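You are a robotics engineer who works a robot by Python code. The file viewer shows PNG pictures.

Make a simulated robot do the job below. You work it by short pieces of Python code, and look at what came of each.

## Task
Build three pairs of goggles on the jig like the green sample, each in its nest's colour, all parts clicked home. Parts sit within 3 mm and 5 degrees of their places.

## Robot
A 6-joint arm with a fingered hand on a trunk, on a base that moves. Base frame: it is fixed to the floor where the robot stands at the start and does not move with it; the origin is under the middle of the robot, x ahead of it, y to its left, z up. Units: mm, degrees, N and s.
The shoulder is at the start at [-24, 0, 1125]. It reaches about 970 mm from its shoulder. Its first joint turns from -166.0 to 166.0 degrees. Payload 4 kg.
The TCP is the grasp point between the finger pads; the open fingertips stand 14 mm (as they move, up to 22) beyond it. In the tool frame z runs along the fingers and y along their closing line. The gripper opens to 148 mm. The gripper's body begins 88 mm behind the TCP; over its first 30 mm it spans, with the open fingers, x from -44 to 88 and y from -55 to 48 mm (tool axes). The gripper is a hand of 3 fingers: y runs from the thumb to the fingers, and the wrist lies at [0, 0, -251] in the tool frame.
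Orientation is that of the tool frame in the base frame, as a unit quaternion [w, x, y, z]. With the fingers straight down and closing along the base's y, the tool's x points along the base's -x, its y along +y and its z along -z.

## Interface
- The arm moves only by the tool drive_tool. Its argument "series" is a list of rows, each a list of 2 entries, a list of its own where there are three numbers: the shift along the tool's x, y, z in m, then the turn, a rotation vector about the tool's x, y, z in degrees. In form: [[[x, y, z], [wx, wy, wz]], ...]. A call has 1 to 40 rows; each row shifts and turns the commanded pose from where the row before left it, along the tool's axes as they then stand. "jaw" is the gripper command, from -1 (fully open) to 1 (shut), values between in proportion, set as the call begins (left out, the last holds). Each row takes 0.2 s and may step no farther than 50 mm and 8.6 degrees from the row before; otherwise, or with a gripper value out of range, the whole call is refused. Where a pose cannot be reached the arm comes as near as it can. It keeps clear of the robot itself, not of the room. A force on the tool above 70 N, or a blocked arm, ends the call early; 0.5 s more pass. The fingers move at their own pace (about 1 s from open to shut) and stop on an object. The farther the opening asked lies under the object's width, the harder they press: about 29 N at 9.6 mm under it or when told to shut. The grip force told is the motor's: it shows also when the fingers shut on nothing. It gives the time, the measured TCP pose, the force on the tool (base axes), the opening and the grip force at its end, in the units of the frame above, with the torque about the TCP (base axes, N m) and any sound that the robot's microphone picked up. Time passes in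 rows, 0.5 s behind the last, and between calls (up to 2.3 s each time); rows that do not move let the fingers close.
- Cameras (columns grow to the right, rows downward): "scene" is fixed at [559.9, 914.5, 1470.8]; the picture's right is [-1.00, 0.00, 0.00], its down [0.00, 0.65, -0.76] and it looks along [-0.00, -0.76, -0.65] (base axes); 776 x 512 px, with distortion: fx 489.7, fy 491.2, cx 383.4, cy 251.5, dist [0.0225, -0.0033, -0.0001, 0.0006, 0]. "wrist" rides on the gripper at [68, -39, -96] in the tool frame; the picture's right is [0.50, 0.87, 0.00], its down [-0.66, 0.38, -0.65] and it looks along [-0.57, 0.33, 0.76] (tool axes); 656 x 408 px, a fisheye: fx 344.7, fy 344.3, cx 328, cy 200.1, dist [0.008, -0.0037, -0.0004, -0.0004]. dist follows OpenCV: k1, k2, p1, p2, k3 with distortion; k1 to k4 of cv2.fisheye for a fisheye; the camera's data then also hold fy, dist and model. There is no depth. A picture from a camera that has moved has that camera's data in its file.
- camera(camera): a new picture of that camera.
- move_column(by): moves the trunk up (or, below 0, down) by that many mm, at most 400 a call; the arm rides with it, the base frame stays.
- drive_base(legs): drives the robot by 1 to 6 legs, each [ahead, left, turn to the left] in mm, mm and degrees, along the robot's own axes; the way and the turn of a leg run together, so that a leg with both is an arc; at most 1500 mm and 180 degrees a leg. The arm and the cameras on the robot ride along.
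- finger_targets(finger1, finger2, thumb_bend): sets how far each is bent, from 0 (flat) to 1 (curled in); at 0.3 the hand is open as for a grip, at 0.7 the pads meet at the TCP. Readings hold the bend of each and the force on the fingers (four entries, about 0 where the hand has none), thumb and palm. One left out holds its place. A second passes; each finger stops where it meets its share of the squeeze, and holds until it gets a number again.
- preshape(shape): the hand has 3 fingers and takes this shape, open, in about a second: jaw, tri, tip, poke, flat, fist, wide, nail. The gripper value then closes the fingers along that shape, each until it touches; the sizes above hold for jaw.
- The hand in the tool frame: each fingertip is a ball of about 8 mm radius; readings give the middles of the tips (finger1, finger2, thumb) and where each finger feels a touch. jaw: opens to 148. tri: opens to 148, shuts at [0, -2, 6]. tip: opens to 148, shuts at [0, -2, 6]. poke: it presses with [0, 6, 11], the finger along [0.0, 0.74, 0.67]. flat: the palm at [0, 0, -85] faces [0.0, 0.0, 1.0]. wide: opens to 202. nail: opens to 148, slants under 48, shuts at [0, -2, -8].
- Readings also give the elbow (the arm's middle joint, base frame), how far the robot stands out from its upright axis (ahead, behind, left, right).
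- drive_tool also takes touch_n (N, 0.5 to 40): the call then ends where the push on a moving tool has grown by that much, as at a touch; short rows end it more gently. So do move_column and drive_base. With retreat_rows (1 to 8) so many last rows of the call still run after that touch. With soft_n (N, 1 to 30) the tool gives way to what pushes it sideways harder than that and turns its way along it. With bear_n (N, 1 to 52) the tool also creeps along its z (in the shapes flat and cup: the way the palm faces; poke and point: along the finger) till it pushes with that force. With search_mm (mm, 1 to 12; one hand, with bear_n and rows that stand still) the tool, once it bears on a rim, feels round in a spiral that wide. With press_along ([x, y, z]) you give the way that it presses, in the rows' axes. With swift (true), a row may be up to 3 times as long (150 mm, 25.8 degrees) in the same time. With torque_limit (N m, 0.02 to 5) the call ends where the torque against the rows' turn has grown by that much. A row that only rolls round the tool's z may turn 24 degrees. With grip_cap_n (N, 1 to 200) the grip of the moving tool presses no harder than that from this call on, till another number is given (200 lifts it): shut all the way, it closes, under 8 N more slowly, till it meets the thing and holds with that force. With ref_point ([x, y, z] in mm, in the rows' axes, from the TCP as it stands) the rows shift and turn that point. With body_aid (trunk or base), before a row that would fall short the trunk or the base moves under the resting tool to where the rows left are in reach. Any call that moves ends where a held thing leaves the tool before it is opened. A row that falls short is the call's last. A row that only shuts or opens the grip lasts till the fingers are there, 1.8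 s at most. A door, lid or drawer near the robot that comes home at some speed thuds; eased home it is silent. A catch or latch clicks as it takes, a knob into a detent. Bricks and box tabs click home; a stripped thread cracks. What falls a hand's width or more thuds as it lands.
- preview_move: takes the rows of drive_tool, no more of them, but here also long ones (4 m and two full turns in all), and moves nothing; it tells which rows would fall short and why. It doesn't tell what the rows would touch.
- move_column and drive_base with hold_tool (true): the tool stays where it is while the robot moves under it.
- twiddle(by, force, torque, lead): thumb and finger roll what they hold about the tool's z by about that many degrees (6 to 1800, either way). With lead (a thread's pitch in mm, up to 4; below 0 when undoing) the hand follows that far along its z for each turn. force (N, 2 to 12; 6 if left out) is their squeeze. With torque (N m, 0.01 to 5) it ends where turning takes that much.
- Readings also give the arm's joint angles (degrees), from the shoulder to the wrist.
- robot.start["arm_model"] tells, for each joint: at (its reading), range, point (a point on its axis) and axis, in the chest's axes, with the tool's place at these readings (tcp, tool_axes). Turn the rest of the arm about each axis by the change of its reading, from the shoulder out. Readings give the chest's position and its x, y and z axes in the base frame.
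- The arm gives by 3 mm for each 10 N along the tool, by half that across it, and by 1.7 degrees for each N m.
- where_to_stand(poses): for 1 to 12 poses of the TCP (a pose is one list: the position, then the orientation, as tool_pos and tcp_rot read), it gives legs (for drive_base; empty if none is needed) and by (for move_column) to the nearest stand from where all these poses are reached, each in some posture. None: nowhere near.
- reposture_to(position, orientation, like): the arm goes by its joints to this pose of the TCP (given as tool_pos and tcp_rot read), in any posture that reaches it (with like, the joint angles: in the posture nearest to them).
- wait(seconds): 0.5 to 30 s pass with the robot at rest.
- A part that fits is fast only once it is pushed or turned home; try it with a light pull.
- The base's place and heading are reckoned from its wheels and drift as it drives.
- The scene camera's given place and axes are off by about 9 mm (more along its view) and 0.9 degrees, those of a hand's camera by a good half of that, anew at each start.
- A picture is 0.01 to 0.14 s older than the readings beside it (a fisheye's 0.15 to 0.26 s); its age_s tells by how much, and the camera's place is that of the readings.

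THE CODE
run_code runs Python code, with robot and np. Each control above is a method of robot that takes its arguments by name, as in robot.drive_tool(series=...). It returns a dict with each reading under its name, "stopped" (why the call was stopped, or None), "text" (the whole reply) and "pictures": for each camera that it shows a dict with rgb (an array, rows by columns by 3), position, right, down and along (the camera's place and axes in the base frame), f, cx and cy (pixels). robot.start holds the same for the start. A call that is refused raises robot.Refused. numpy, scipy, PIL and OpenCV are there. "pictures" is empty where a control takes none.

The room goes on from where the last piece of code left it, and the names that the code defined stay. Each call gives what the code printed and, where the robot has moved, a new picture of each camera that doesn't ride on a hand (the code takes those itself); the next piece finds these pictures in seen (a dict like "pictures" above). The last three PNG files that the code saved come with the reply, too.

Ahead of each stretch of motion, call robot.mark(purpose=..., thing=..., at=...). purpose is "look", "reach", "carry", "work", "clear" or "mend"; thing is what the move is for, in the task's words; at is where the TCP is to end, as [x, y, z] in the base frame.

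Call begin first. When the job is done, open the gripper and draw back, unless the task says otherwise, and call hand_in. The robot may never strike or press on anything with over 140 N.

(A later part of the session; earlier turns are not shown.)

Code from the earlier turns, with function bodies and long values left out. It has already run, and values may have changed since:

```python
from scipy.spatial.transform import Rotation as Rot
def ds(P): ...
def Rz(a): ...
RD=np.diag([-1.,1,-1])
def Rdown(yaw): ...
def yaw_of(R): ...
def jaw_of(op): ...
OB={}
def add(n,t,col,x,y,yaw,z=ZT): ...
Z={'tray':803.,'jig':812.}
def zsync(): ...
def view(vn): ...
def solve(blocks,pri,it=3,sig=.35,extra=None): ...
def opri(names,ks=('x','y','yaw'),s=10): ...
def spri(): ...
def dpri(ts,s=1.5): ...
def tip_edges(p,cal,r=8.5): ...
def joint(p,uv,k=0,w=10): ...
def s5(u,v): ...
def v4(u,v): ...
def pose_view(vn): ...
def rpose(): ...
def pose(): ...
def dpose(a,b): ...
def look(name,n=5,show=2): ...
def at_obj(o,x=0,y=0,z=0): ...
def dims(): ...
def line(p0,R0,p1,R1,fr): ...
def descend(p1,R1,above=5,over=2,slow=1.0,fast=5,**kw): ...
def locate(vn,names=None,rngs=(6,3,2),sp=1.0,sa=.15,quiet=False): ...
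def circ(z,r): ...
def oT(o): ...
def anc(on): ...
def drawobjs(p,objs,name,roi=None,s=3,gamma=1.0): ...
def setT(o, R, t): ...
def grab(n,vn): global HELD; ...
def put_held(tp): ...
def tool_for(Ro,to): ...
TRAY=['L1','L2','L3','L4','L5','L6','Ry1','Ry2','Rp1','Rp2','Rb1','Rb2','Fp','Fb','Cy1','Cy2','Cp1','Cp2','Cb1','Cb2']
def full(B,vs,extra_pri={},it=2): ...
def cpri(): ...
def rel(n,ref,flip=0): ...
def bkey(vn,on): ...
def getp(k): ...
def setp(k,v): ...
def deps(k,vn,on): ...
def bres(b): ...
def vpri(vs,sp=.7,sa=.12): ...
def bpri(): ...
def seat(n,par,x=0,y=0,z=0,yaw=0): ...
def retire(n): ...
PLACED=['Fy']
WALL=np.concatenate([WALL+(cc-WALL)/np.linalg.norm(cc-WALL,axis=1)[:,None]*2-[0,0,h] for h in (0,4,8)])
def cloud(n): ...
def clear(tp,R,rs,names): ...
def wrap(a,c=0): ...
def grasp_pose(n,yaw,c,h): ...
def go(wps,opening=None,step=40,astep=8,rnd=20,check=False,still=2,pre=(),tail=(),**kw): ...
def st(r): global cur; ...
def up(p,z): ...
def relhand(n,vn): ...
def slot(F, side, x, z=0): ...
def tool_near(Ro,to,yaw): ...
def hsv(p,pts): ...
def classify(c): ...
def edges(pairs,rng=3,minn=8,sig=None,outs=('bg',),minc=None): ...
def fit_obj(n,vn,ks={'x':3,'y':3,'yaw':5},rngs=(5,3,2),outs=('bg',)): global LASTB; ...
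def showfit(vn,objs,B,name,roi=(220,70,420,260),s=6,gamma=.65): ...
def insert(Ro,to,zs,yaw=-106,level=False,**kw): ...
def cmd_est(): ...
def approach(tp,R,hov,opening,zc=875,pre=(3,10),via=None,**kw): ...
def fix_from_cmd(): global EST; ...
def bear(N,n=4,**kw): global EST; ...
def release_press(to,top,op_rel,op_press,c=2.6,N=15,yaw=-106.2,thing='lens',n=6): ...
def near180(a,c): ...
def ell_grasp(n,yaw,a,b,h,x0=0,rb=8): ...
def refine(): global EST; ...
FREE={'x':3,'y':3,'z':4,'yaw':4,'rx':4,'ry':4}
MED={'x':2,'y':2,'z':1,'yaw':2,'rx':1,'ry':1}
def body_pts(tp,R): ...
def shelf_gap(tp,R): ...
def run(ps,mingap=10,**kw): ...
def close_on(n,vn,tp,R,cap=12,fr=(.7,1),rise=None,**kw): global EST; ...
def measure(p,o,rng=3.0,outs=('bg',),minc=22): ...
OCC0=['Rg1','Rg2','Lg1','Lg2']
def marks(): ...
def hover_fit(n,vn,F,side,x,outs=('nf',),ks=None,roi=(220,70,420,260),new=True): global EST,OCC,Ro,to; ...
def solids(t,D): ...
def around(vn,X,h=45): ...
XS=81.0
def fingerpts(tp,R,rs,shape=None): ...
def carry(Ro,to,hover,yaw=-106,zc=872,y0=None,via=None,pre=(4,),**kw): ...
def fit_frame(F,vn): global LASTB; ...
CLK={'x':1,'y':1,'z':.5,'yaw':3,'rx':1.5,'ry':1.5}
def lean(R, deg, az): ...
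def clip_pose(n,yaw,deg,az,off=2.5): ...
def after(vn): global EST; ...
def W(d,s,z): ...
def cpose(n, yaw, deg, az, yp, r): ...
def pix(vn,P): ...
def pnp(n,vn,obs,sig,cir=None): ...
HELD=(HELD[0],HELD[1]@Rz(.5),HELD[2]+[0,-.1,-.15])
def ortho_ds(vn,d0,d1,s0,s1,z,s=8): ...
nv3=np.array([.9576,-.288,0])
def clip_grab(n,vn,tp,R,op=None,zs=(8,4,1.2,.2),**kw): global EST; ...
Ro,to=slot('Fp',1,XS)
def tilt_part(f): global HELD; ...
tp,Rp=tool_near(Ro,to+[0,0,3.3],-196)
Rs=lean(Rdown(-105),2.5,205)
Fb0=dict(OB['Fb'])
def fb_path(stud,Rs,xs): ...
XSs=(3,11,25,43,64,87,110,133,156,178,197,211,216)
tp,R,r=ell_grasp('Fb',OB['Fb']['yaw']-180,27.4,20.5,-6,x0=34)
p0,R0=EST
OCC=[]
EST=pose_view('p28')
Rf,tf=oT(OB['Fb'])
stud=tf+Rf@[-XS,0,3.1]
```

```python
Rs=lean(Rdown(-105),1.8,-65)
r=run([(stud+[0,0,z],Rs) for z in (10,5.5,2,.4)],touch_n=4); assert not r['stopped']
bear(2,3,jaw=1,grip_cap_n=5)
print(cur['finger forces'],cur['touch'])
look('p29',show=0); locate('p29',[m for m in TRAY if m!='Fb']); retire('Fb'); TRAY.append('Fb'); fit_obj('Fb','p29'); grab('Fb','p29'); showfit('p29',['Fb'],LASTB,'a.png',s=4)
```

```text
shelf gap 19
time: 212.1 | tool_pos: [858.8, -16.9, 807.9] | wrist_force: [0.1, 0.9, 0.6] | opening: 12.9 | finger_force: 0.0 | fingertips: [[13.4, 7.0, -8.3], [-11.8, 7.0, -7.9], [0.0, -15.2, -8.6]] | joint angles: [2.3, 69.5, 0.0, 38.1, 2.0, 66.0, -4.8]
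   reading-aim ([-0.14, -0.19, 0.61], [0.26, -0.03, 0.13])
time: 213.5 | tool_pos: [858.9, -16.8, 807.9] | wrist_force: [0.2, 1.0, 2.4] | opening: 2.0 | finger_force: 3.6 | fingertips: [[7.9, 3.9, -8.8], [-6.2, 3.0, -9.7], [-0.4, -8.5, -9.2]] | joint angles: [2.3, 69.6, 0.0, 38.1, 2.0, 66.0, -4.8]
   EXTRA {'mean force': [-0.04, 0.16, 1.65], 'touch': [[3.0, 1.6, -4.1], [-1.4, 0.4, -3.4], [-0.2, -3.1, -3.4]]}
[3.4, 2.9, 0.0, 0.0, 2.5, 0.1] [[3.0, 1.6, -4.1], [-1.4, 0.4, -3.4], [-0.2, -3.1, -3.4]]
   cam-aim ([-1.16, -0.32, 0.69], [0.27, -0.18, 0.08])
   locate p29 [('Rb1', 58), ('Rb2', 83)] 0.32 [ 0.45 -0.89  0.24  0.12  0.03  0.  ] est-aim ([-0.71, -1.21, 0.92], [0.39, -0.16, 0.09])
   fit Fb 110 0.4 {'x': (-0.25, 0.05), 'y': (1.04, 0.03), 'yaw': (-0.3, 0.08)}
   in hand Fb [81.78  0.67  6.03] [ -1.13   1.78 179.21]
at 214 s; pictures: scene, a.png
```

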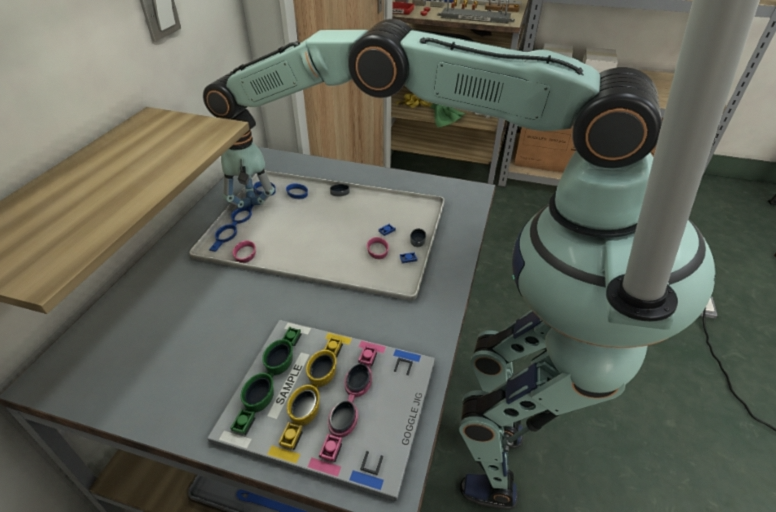

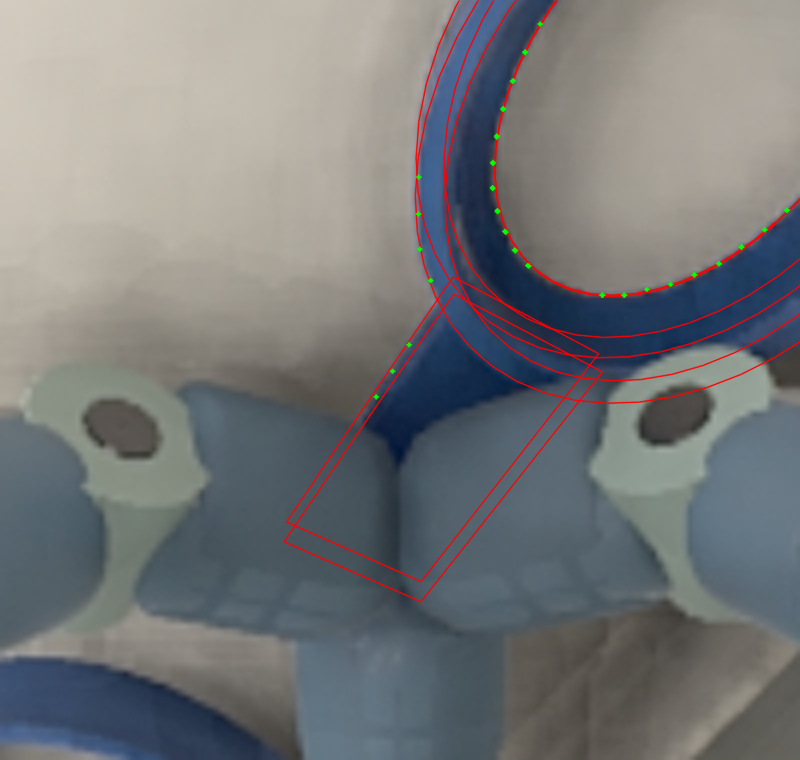

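```python
p,Rv=pose_view('p29'); EST=(p-[0,0,.6],Rv); p0,R0=EST
def thx(x):
    u=x/138; return 50*(u if u<.7 else (1-(1.3-u)**2/1.2 if u<1.3 else 1))
XSs=(2,8,19,34,52,71,90,110,130,150,170,189,205,215,220,220,220)
ps=[(p0-nv3*x+np.array([.288,.9576,0])*2*min(1,x/25)*max(0,1-x/200),Rz(-thx(x))@R0) for x in XSs]
robot.mark(purpose='carry',thing='blue frame',at=list(ps[-1][0]))
run(ps,bear_n=2)
print(cur['finger forces'],cur.get('touch'))
look('p30',show=2); locate('p30',[m for m in TRAY if m!='Fb']); retire('Fb'); TRAY.append('Fb')
put_held(pose_view('p30')); o=OB['Fb']; o.pop('rx'); o.pop('ry'); o.update(z=Z['tray'],on='tray')
showfit('p30',['Fb'],[],'a.png',roi=(150,0,520,300),s=3)
```

```text
shelf gap 19
time: 217.4 | tool_pos: [649.0, 47.8, 808.9] | wrist_force: [0.9, 0.8, 2.2] | opening: 1.6 | finger_force: 4.9 | fingertips: [[7.9, 3.9, -8.8], [-6.2, 4.1, -9.0], [-0.4, -8.5, -9.2]] | joint angles: [3.1, 38.6, 0.0, 109.2, 4.5, 24.1, 41.0]
   EXTRA {'mean force': [-0.08, 0.53, 2.36], 'touch': [[3.8, 2.1, -2.8], [-1.9, 1.0, -1.8], [0.0, -1.8, -3.5]]}
   reading-aim ([1.13, 1.03, 2.23], [-0.6, 0.12, 0.2])
[4.7, 3.8, 0.0, 0.0, 4.3, 0.0] [[3.8, 2.1, -2.8], [-1.9, 1.0, -1.8], [0.0, -1.8, -3.5]]
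   cam-aim ([-0.56, -0.93, 1.58], [-0.59, 0.17, 0.15])
   locate p30 [('L1', 50), ('L6', 22), ('Rp1', 75), ('Rb1', 89)] 0.44 [ 1.02  1.8  -0.5  -0.03 -0.   -0.13] est-aim ([0.45, 0.87, 1.07], [-0.62, 0.17, 0.01])
at 217 s; pictures: scene, p30.png, a.png
```

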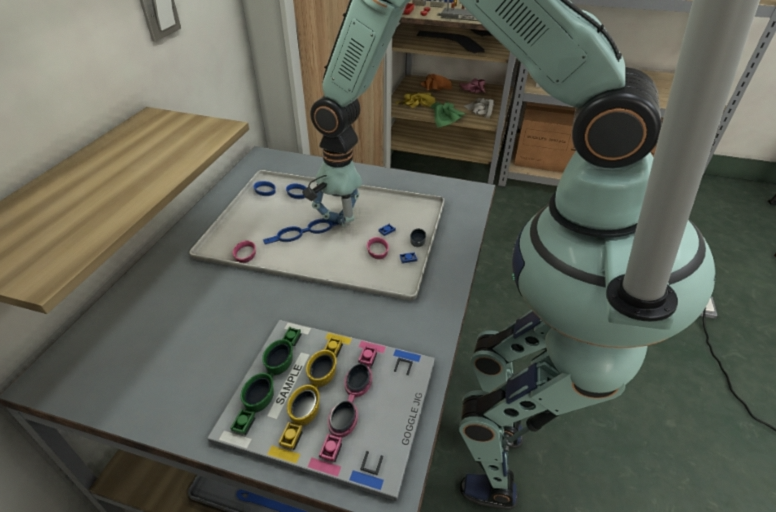

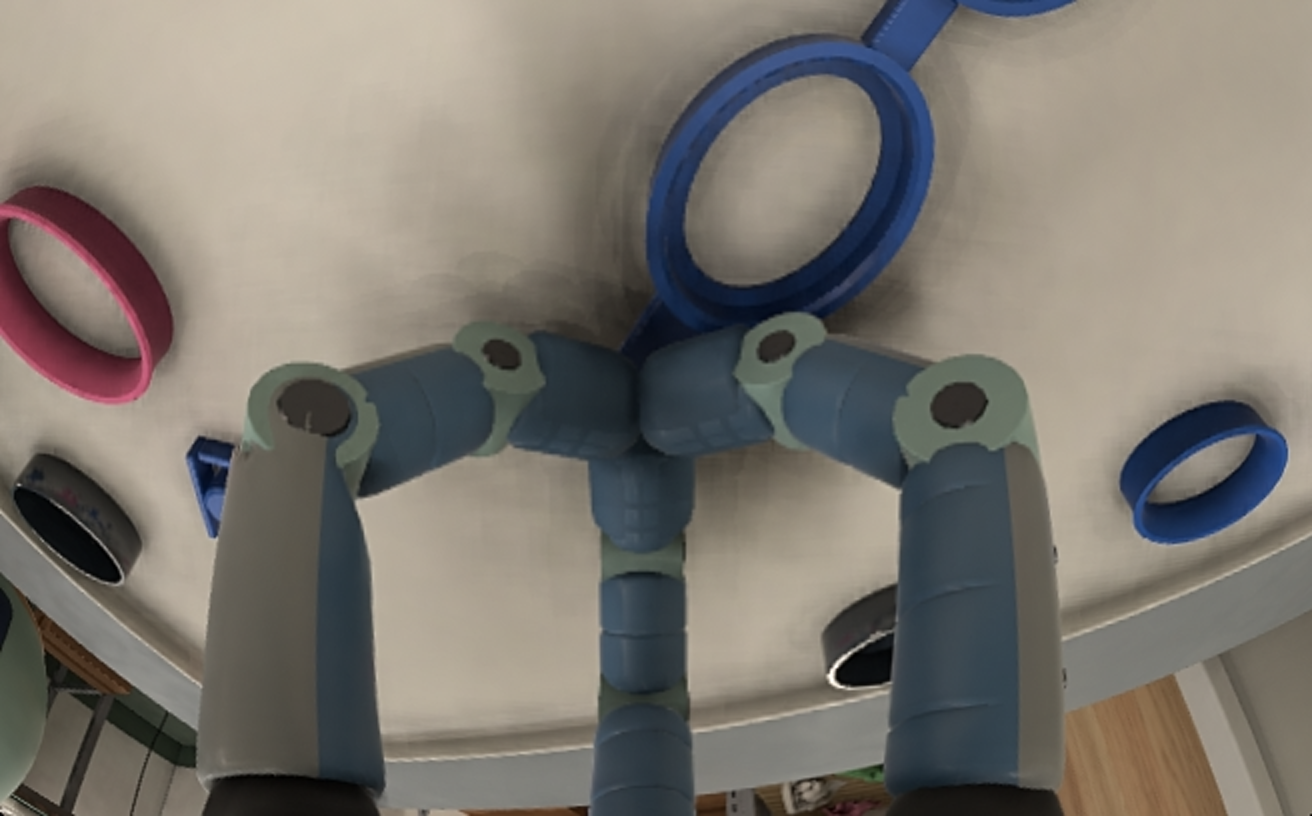

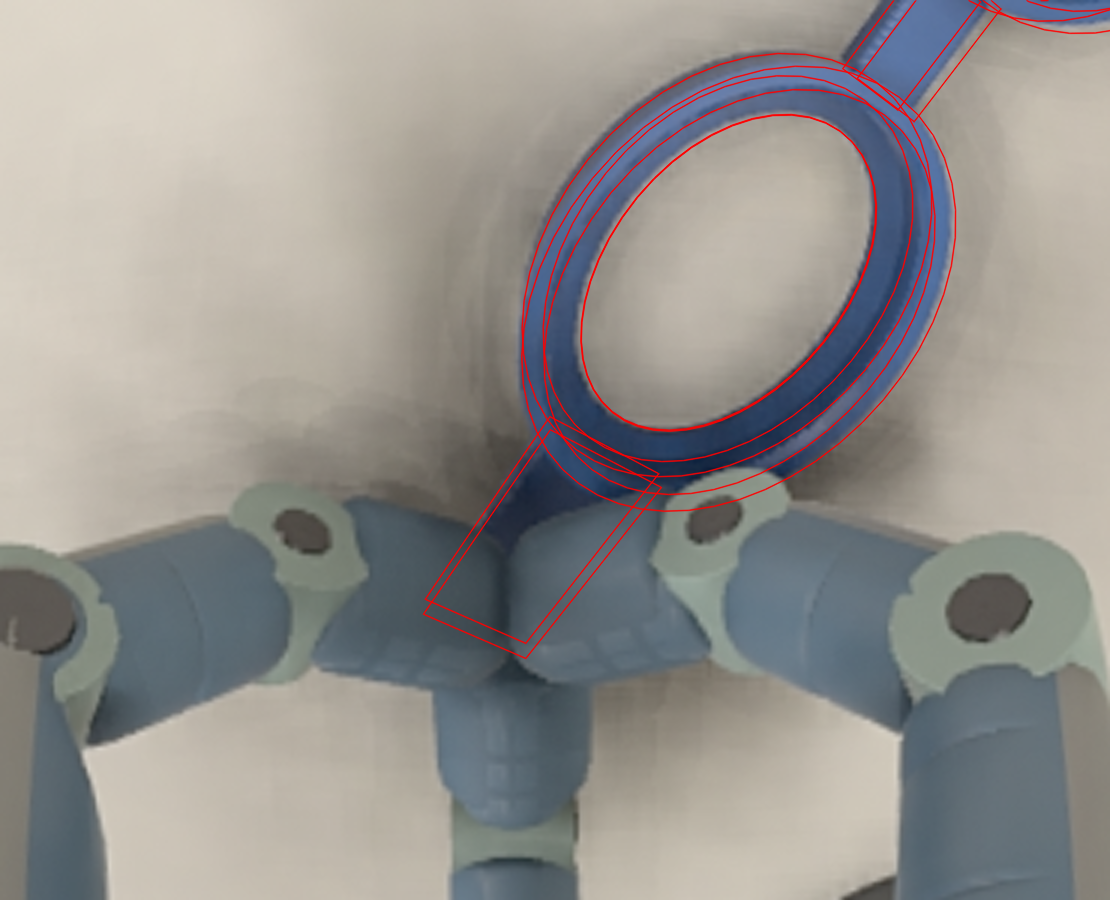

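```python
fit_obj('Fb','p30'); p,Rv=pose_view('p30'); EST=(p-[0,0,.8],Rv); p0,R0=EST
tp,R,r=ell_grasp('Fb',OB['Fb']['yaw']-180,27.4,20.5,-6,x0=34); print(ds(tp),shelf_gap(tp+[0,0,20],R))
robot.mark(purpose='reach',thing='blue frame',at=list(tp))
run([(p0+[0,0,z],R0) for z in (1,6,13)],jaw=jaw_of(11))
go([(p0+(tp-p0)*[.15,.15,0]+[0,0,22],R),(tp+[0,0,24]-(tp-p0)*[.08,.08,0],R),(tp+[0,0,15],R)],opening=47.5,step=32,rnd=10)
look('p31',show=0); locate('p31',[m for m in TRAY if m!='Fb']); EST=pose_view('p31'); fit_obj('Fb','p31'); showfit('p31',['Fb'],LASTB,'a.png',roi=(150,20,520,330),s=3)
```

```text
fit Fb 34 0.48 {'x': (-0.5, 0.08), 'y': (0.85, 0.06), 'yaw': (0.84, 0.14)}
[388.52961764 333.68079255] 13.586594538883794
time: 218.4 | tool_pos: [647.8, 48.0, 820.4] | wrist_force: [0.1, -0.4, 0.1] | opening: 10.3 | finger_force: 0.2 | fingertips: [[10.9, 5.8, -7.9], [-10.5, 6.8, -8.2], [0.6, -13.0, -9.1]] | joint angles: [3.1, 36.8, 0.0, 109.7, 4.3, 25.3, 41.2]
   reading-aim ([-0.52, 0.36, 0.46], [0.03, -0.05, 0.19])
   shelf gap 15
time: 220.1 | tool_pos: [753.6, 95.8, 820.6] | wrist_force: [0.8, 0.5, 0.4] | opening: 48.5 | finger_force: 0.0 | fingertips: [[28.0, 16.6, -7.9], [-28.1, 15.9, -8.0], [-0.1, -31.8, -7.9]] | joint angles: [-5.5, 45.9, 0.0, 88.3, -0.7, 38.4, 54.3]
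   EXTRA {'mean force': [0.01, -0.2, 0.13]}
   reading-aim ([-0.58, 1.15, 1.81], [0.34, 0.07, 0.02])
   cam-aim ([-0.46, -0.84, -0.01], [0.27, -0.01, -0.05])
   locate p31 [('L1', 32), ('L6', 28), ('Rp1', 35), ('Rb1', 44), ('Rb2', 26)] 0.32 [ 0.33  1.25  0.49  0.11  0.13 -0.28] est-aim ([-0.12, 0.41, 0.48], [0.39, 0.12, -0.33])
   fit Fb 133 0.37 {'x': (0.2, 0.04), 'y': (-0.12, 0.04), 'yaw': (-0.48, 0.04)}
at 220 s; pictures: scene, a.png
```

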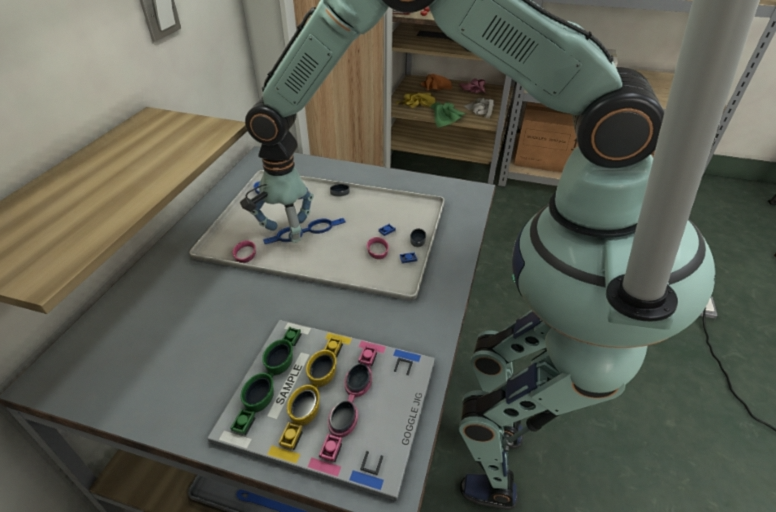

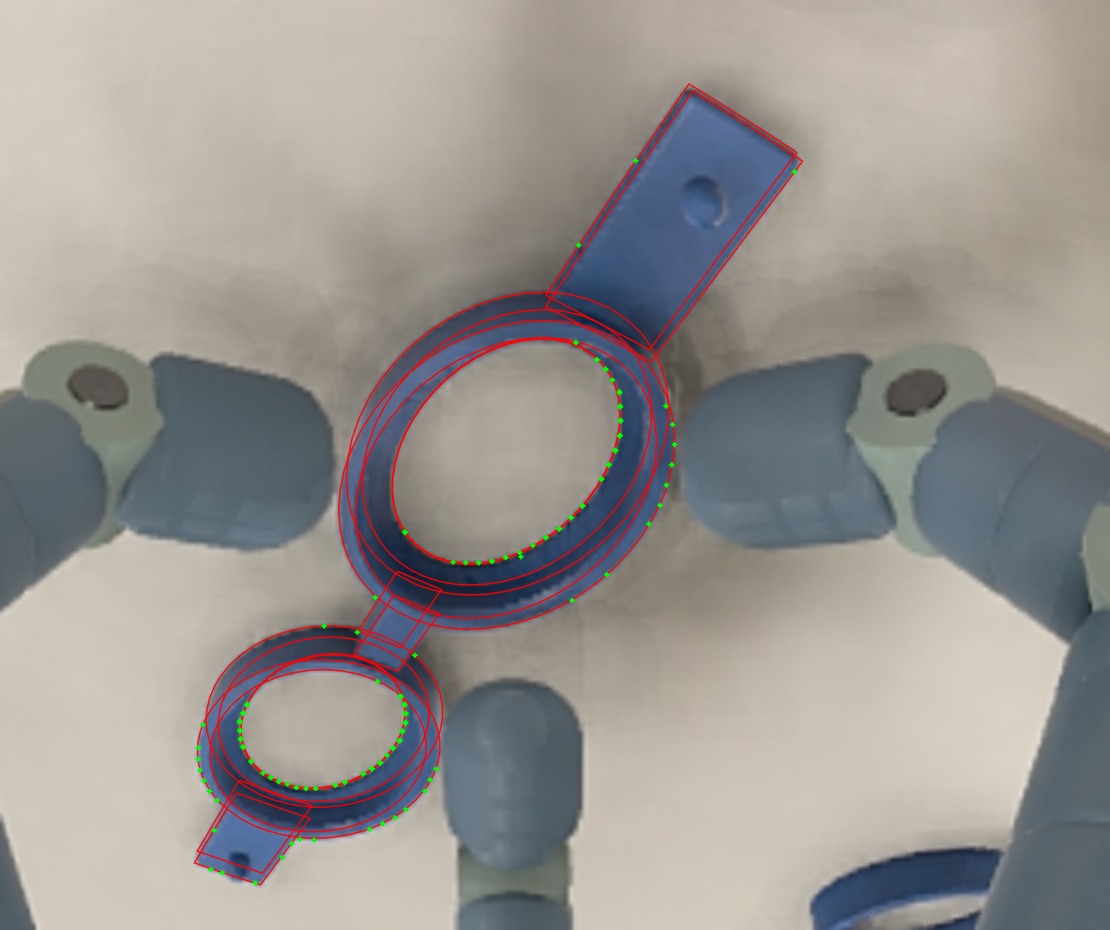

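```python
tp,R,r=ell_grasp('Fb',OB['Fb']['yaw']-180,27.4,20.5,-6,x0=34)
r=run([(tp+[0,0,z],R) for z in (10.5,5.5,1.5,0.1)],touch_n=4); assert not r['stopped']
bear(3,3,jaw=1,grip_cap_n=7)
print(cur['finger forces'],cur['touch']); assert 39<cur['opening']<45
look('p32',show=0); locate('p32',[m for m in TRAY if m!='Fb']); retire('Fb'); setT(OB['Fb'],*oT(OB['Fb']))
fit_obj('Fb','p32',MED); grab('Fb','p32'); p,Rv=pose_view('p32'); EST=(p-[0,0,.8],Rv)
Ro,to=oT(OB['Nb'])
robot.mark(purpose='carry',thing='blue frame',at=list(tool_near(Ro,to,-106)[0]))
p0,R0=EST; tq,Rq=tool_near(Ro,to,-106)
go([(up(p0,850)-nv3*12,R0),(up(tq,862),Rq),(tq+[0,0,15.5],Rq)],pre=(4,12,20),tail=(-3,-4))
print(cur['finger forces'],cur['touch'])
def frame_fit(F,N,vn,ks=MED,rngs=(5,3,2)):
    global EST,OCC
    look(vn,show=0); put_held(pose_view(vn)); OCC=OCC0+PLACED+[F]
    locate(vn,marks()); put_held(pose_view(vn))
    fit_obj(F,vn,ks,rngs=rngs); rel(F,N); fit_obj(F,vn,MED,rngs=(2,2),outs=('bg','dark')); grab(F,vn); rel(F,N); EST=pose_view(vn)
    showfit(vn,[F,N],LASTB,'a.png',roi=(150,20,520,350),s=3)
frame_fit('Fb','Nb','h13')
```

```text
shelf gap 15
time: 221.2 | tool_pos: [752.1, 94.6, 804.5] | wrist_force: [-0.4, 0.5, 1.1] | opening: 48.1 | finger_force: 0.1 | fingertips: [[28.0, 16.6, -7.9], [-28.1, 15.9, -8.0], [-0.1, -31.8, -7.9]] | joint angles: [-5.6, 47.6, 0.0, 88.0, -1.6, 36.9, 55.1]
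   reading-aim ([-2.39, 0.34, 0.61], [-0.22, -0.05, 0.5])
time: 222.3 | tool_pos: [753.5, 95.2, 802.2] | wrist_force: [0.7, -0.1, 1.8] | opening: 41.8 | finger_force: 6.8 | fingertips: [[25.4, 14.1, -9.1], [-24.6, 14.4, -8.7], [0.4, -28.6, -9.5]] | joint angles: [-5.7, 47.7, 0.0, 87.9, -1.6, 36.8, 55.2]
   EXTRA {'mean force': [-0.11, 0.01, 1.43], 'touch': [[23.3, 9.1, -4.4], [-21.3, 9.3, -5.8], [-0.3, -23.8, -8.0]]}
[7.1, 6.0, 0.0, 0.1, 7.0, 0.1] [[23.3, 9.1, -4.4], [-21.3, 9.3, -5.8], [-0.3, -23.8, -8.0]]
   cam-aim ([0.97, -1.38, 2.21], [-0.28, -0.02, 0.38])
   locate p32 [('L1', 48), ('L6', 25), ('Rp1', 32), ('Rb1', 36), ('Rb2', 33)] 0.43 [-0.19  0.21 -0.59  0.23 -0.11 -0.18] est-aim ([0.78, -1.17, 1.62], [-0.05, -0.13, 0.2])
   fit Fb 114 0.39 {'x': (-0.08, 0.14), 'y': (1.02, 0.16), 'z': (0.84, 0.2), 'yaw': (-0.07, 0.07), 'rx': (0.91, 0.29), 'ry': (-0.34, 0.12)}
   in hand Fb [-33.23  -3.77  -1.58] [  1.01  -0.24 179.73]
   shelf gap 14
time: 227.0 | tool_pos: [553.2, 545.6, 821.6] | wrist_force: [0.6, -0.4, 0.1] | opening: 40.4 | finger_force: 7.0 | fingertips: [[24.6, 12.9, -7.7], [-23.6, 13.1, -7.9], [0.3, -30.7, -8.2]] | joint angles: [-60.5, 42.3, 0.0, 105.6, -15.6, 29.0, 73.8]
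   EXTRA {'mean force': [0.25, 0.34, 0.26], 'touch': [[21.7, 8.2, -5.4], [-21.2, 7.6, -6.8], [0.1, -25.6, -8.3]]}
   reading-aim ([-1.24, -0.88, -0.42], [-0.01, 0.08, -0.3])
[6.2, 4.5, 0.1, 0.0, 7.5, 0.0] [[21.7, 8.2, -5.4], [-21.2, 7.6, -6.8], [0.1, -25.6, -8.3]]
   cam-aim ([-0.59, -0.98, -0.82], [0.03, 0.15, -0.34])
   locate h13 [('Ny', 14), ('Np', 15), ('Nb', 30), ('Ty', 33), ('Tp', 27), ('Tb', 31), ('Rg1', 21), ('Fy', 31), ('Fp', 18)] 0.42 [-1.52 -0.5   0.08  0.06 -0.13  0.07] est-aim ([-2.11, -1.48, -0.74], [0.09, 0.02, -0.27])
   fit Fb 100 0.46 {'x': (-0.69, 0.04), 'y': (0.44, 0.29), 'z': (-0.36, 0.26), 'yaw': (0.22, 0.06), 'rx': (0.14, 0.28), 'ry': (0.09, 0.13)}
   rel Fb [-1.77  2.54 10.36] [ 0.19  0.01 -0.05]
   fit Fb 106 0.48 {'x': (-0.01, 0.04), 'y': (-0.4, 0.14), 'z': (-0.3, 0.13), 'yaw': (0.04, 0.05), 'rx': (-0.21, 0.27), 'ry': (0.09, 0.1)}
   in hand Fb [-33.39  -4.46  -0.93] [ 9.5000e-01 -6.0000e-02  1.7999e+02]
   rel Fb [-2.16  2.44 10.06] [-0.02  0.1  -0.01]
at 227 s; pictures: scene, a.png
```

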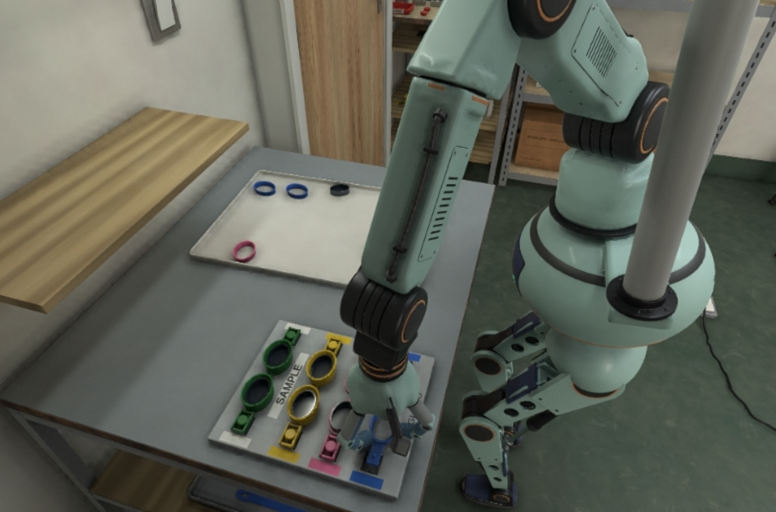

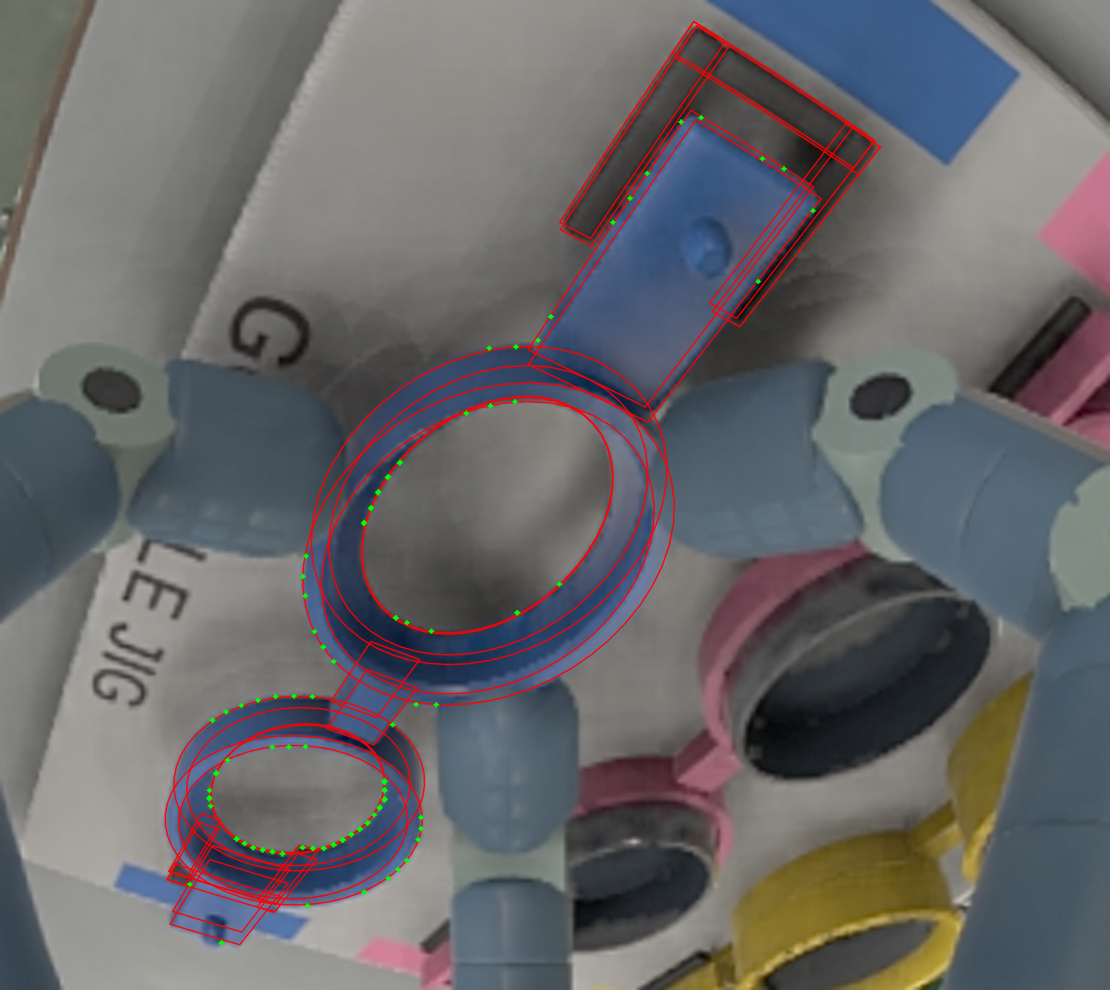

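```python
Ro,to=oT(OB['Nb']); to=to+Ro@[.2,0,0]
insert(Ro,to,(7.5,5.4,4.5,4.5,4.5),level=True)
frame_fit('Fb','Nb','h14',rngs=(4,3,2))
```

```text
time: 228.1 | tool_pos: [556.4, 546.9, 815.3] | wrist_force: [0.2, 0.2, 0.2] | opening: 40.4 | finger_force: 7.1 | fingertips: [[24.6, 12.9, -7.7], [-23.6, 13.1, -7.9], [0.3, -30.7, -8.2]] | joint angles: [-60.3, 43.3, 0.0, 104.6, -15.6, 29.0, 73.6]
   EXTRA {'mean force': [0.22, 0.12, 0.17], 'touch': [[21.9, 7.2, -4.5], [-21.1, 7.7, -6.8], [1.5, -24.0, -7.1]]}
   reading-aim ([1.07, 0.32, -0.48], [-0.2, 0.06, -0.05])
   cam-aim ([0.59, 0.67, 0.1], [-0.07, 0.15, -0.09])
   locate h14 [('Ny', 13), ('Np', 15), ('Nb', 36), ('Ty', 31), ('Tp', 27), ('Tb', 34), ('Rg1', 21), ('Fy', 27), ('Ry2', 10), ('Fp', 21)] 0.48 [ 0.11 -0.22 -0.21 -0.02 -0.12  0.05] est-aim ([0.69, 0.45, -0.11], [-0.1, 0.04, -0.03])
   fit Fb 69 0.39 {'x': (-0.03, 0.04), 'y': (0.41, 0.33), 'z': (0.29, 0.29), 'yaw': (0.0, 0.06), 'rx': (0.14, 0.34), 'ry': (-0.07, 0.16)}
   rel Fb [ 1.22 -0.37  4.74] [ 0.14  0.03 -0.03]
   fit Fb 101 0.63 {'x': (-0.05, 0.04), 'y': (-0.41, 0.1), 'z': (-0.19, 0.11), 'yaw': (-0.02, 0.05), 'rx': (-0.02, 0.29), 'ry': (0.12, 0.11)}
   in hand Fb [-33.41  -4.55  -1.04] [ 1.0600e+00 -2.0000e-02  1.7997e+02]
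   rel Fb [ 0.8  -0.43  4.55] [ 0.12  0.15 -0.05]
at 228 s; pictures: scene, a.png
```

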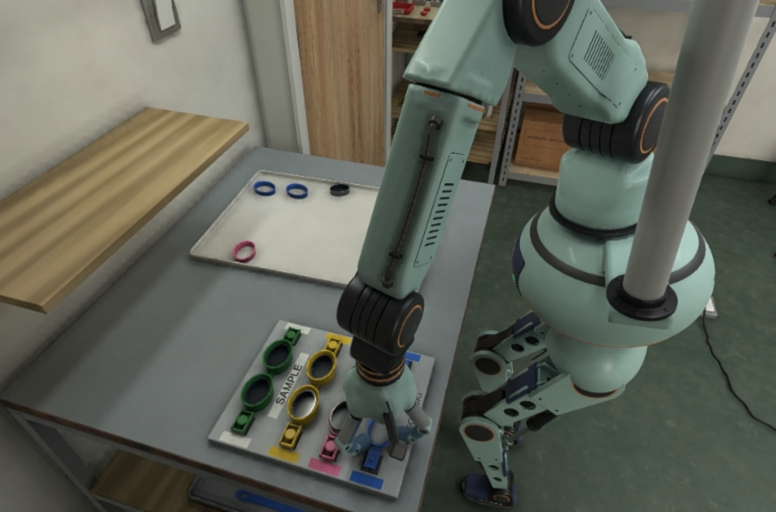

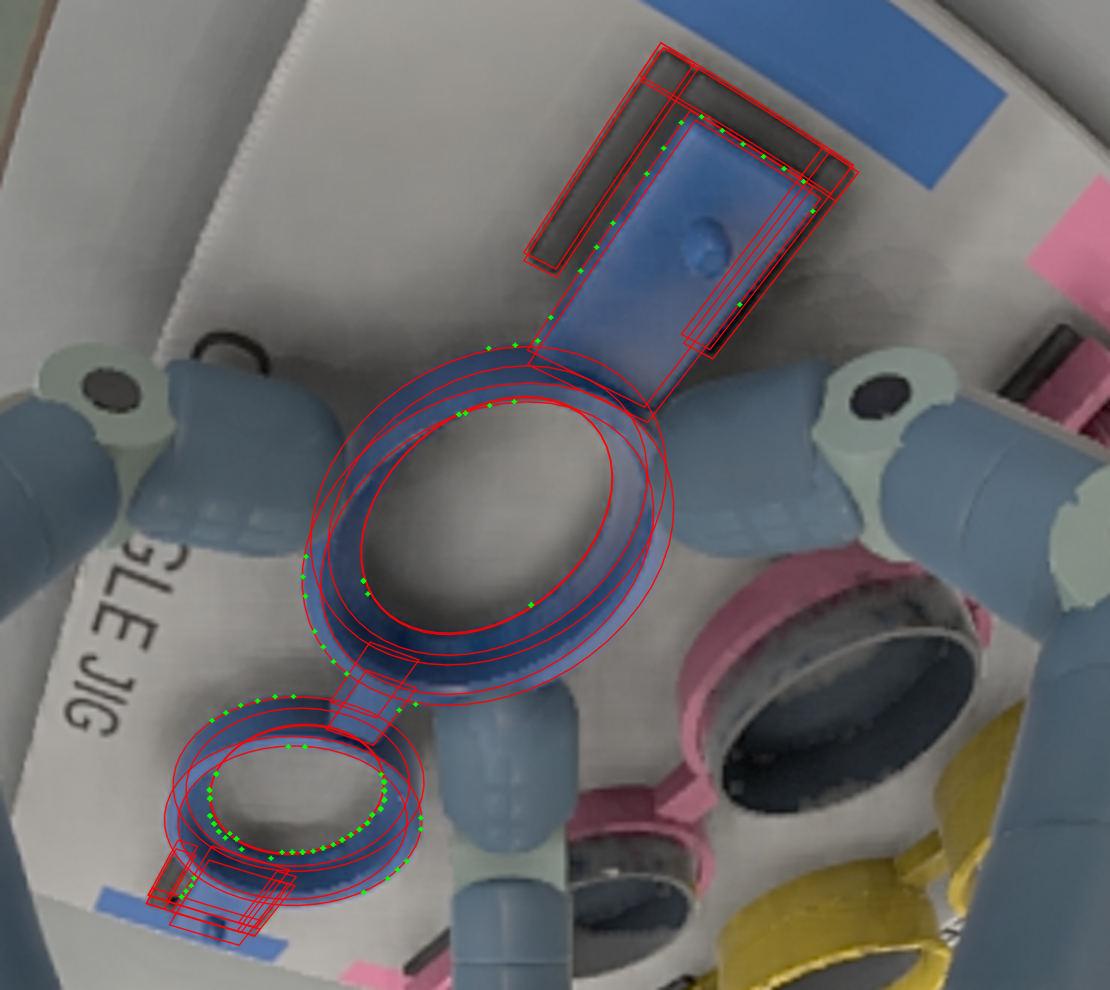

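```python
Rn,tn=oT(OB['Nb']); Ro=Rn; to=tn+Rn@[.4,-.15,0]
insert(Ro,to,(4.1,3.6,2.8,1.9,1.0,0.2,0.2,0.2),touch_n=4,level=True)
frame_fit('Fb','Nb','i14',ks=FREE,rngs=(4,3,2)); showfit('i14',[],[],'b.png',roi=(150,20,520,350),s=3)
```

```text
time: 229.8 | tool_pos: [558.0, 547.1, 815.2] | wrist_force: [0.0, -1.0, 0.2] | opening: 40.5 | finger_force: 6.9 | fingertips: [[24.5, 12.2, -8.2], [-25.5, 12.7, -8.0], [0.3, -30.7, -8.2]] | joint angles: [-60.2, 43.5, 0.0, 104.5, -15.6, 28.9, 73.0]
   STOPPED stopped in row 6: the force on the tool changed by as much as was asked; the commanded pose now lies on the row's line, as far along as the tool got
   EXTRA {'touch': [[20.6, 7.7, -6.9], [-21.6, 7.0, -6.7], [0.9, -25.7, -8.0]]}
   reading-aim ([2.39, 0.36, 3.78], [-0.12, 0.26, 0.44])
   cam-aim ([0.65, -0.76, -0.25], [0.02, -0.1, 0.08])
   locate i14 [('Ny', 12), ('Np', 15), ('Nb', 36), ('Ty', 28), ('Tp', 29), ('Tb', 38), ('Rg1', 20), ('Fy', 26), ('Fp', 26)] 0.45 [-1.98  0.78 -0.61  0.01  0.02 -0.07] est-aim ([-1.32, 0.01, -0.85], [0.03, -0.08, 0.01])
   fit Fb 74 0.42 {'x': (0.1, 0.05), 'y': (-0.25, 0.26), 'z': (0.01, 0.23), 'yaw': (0.07, 0.06), 'rx': (-1.12, 0.37), 'ry': (-0.43, 0.12)}
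   rel Fb [ 0.82 -1.49  3.23] [-0.98 -0.29  0.51]
   fit Fb 97 0.47 {'x': (-0.04, 0.04), 'y': (-0.07, 0.1), 'z': (-0.01, 0.11), 'yaw': (-0.06, 0.05), 'rx': (-0.29, 0.28), 'ry': (-0.04, 0.09)}
   in hand Fb [-33.7   -4.4   -1.03] [ -0.35  -0.49 179.97]
   rel Fb [ 0.74 -1.47  3.22] [-1.27 -0.33  0.45]
at 230 s; pictures: scene, a.png, b.png
```

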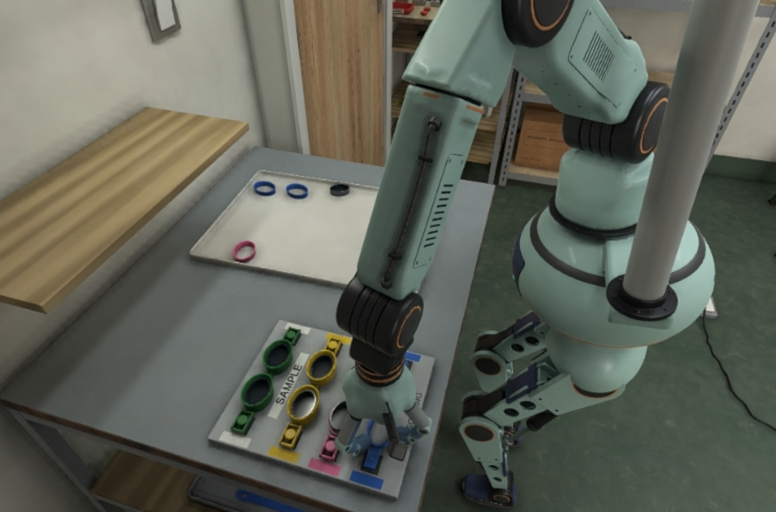

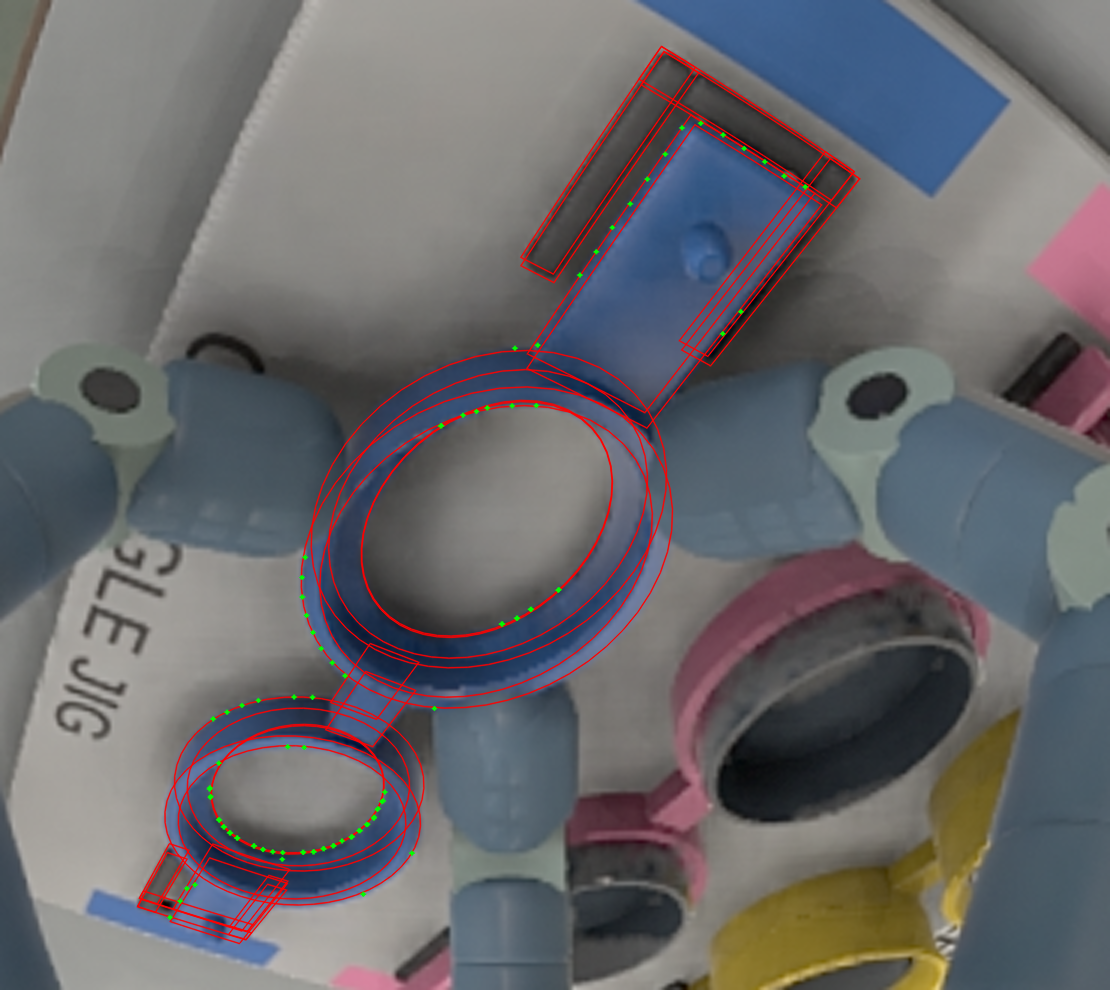

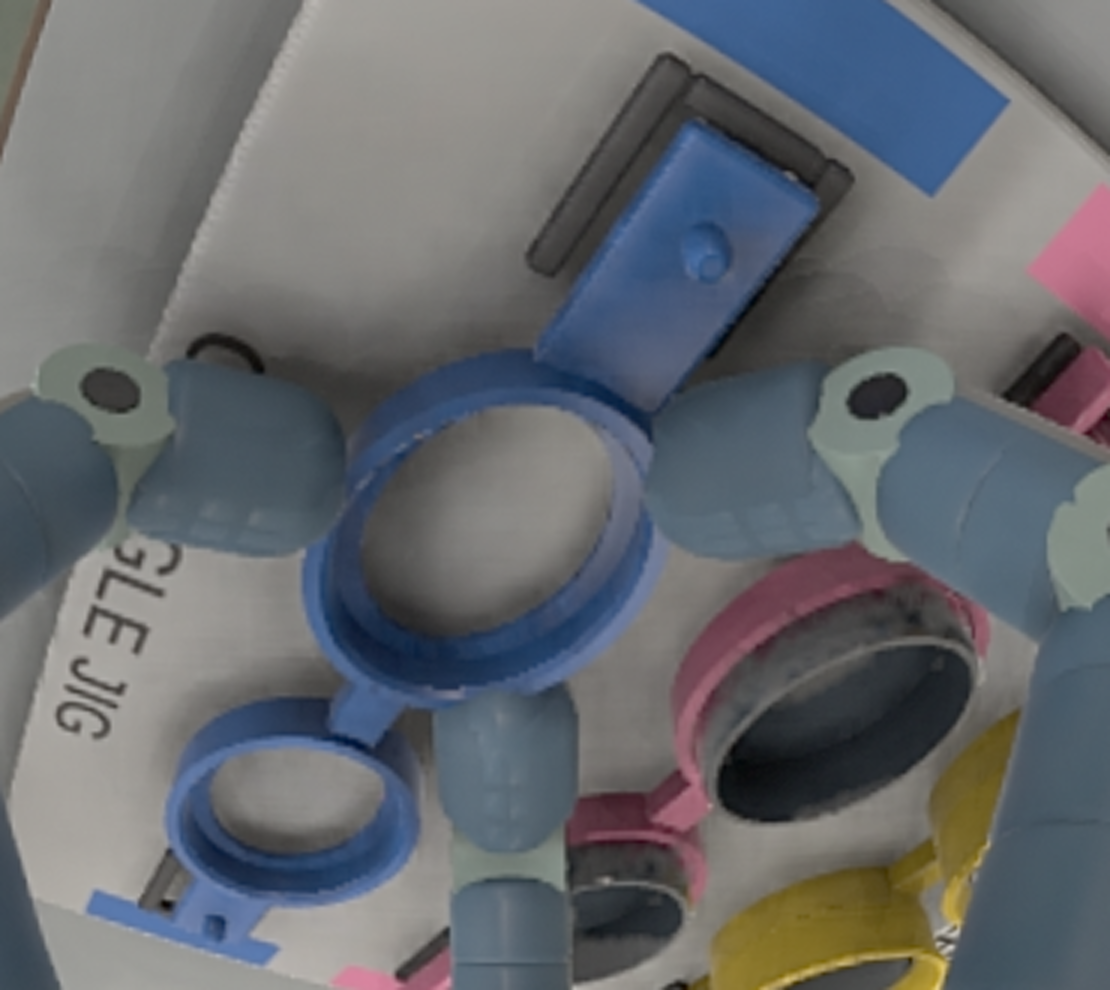

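```python
robot.mark(purpose='mend',thing='blue frame',at=list(tool_near(Rn,tn,-106)[0]))
p0,R0=EST; c=oT(OB['Fb'])[1]; Rq=Rz(-.5); dv=Rn@[-.55,1.55,0]
pe=c+dv+Rq@(p0-c)
ps=[(p-[0,0,z],R_) for (p,R_),z in zip(line(p0,R0,pe,Rq@R0,(.25,.5,.75,1,1,1,1,1)),(0,.1,.3,.6,.9,1.2,1.2,1.2))]
run(ps,bear_n=2.5)
frame_fit('Fb','Nb','i15',ks=FREE,rngs=(5,3,2)); showfit('i15',[],[],'b.png',roi=(150,20,520,350),s=3)
```

```text
time: 231.6 | tool_pos: [555.2, 547.7, 811.1] | wrist_force: [0.2, 0.4, 2.2] | opening: 41.0 | finger_force: 7.3 | fingertips: [[23.8, 12.9, -8.6], [-25.5, 12.7, -8.0], [0.3, -30.7, -8.2]] | joint angles: [-60.2, 43.8, 0.0, 104.5, -15.5, 28.6, 73.5]
   EXTRA {'mean force': [-0.05, 0.15, 3.01], 'touch': [[20.9, 7.6, -7.0], [-21.1, 6.7, -6.9], [0.0, -25.9, -5.8]]}
   reading-aim ([-0.11, 0.8, -2.05], [-0.03, 0.08, 0.08])
   cam-aim ([0.29, 0.89, -2.87], [0.01, 0.1, 0.08])
   locate i15 [('Ny', 14), ('Np', 13), ('Nb', 41), ('Ty', 30), ('Tp', 29), ('Tb', 38), ('Rg1', 21), ('Fy', 27), ('Fp', 21)] 0.44 [-0.35 -0.58  1.21  0.01 -0.03  0.02] est-aim ([-0.07, 0.32, -1.65], [0.02, 0.07, 0.1])
   fit Fb 97 0.34 {'x': (-0.28, 0.04), 'y': (-0.11, 0.24), 'z': (-0.14, 0.21), 'yaw': (-0.04, 0.06), 'rx': (0.02, 0.29), 'ry': (0.01, 0.11)}
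   rel Fb [0.29 0.4  0.23] [-1.18 -0.31  0.02]
   fit Fb 110 0.5 {'x': (0.04, 0.04), 'y': (0.12, 0.13), 'z': (0.13, 0.12), 'yaw': (-0.05, 0.06), 'rx': (0.0, 0.26), 'ry': (-0.04, 0.09)}
   in hand Fb [-33.76  -4.63  -1.02] [ -0.33  -0.51 179.88]
   rel Fb [0.41 0.4  0.36] [-1.18 -0.35 -0.03]
at 232 s; pictures: scene, a.png, b.png
```

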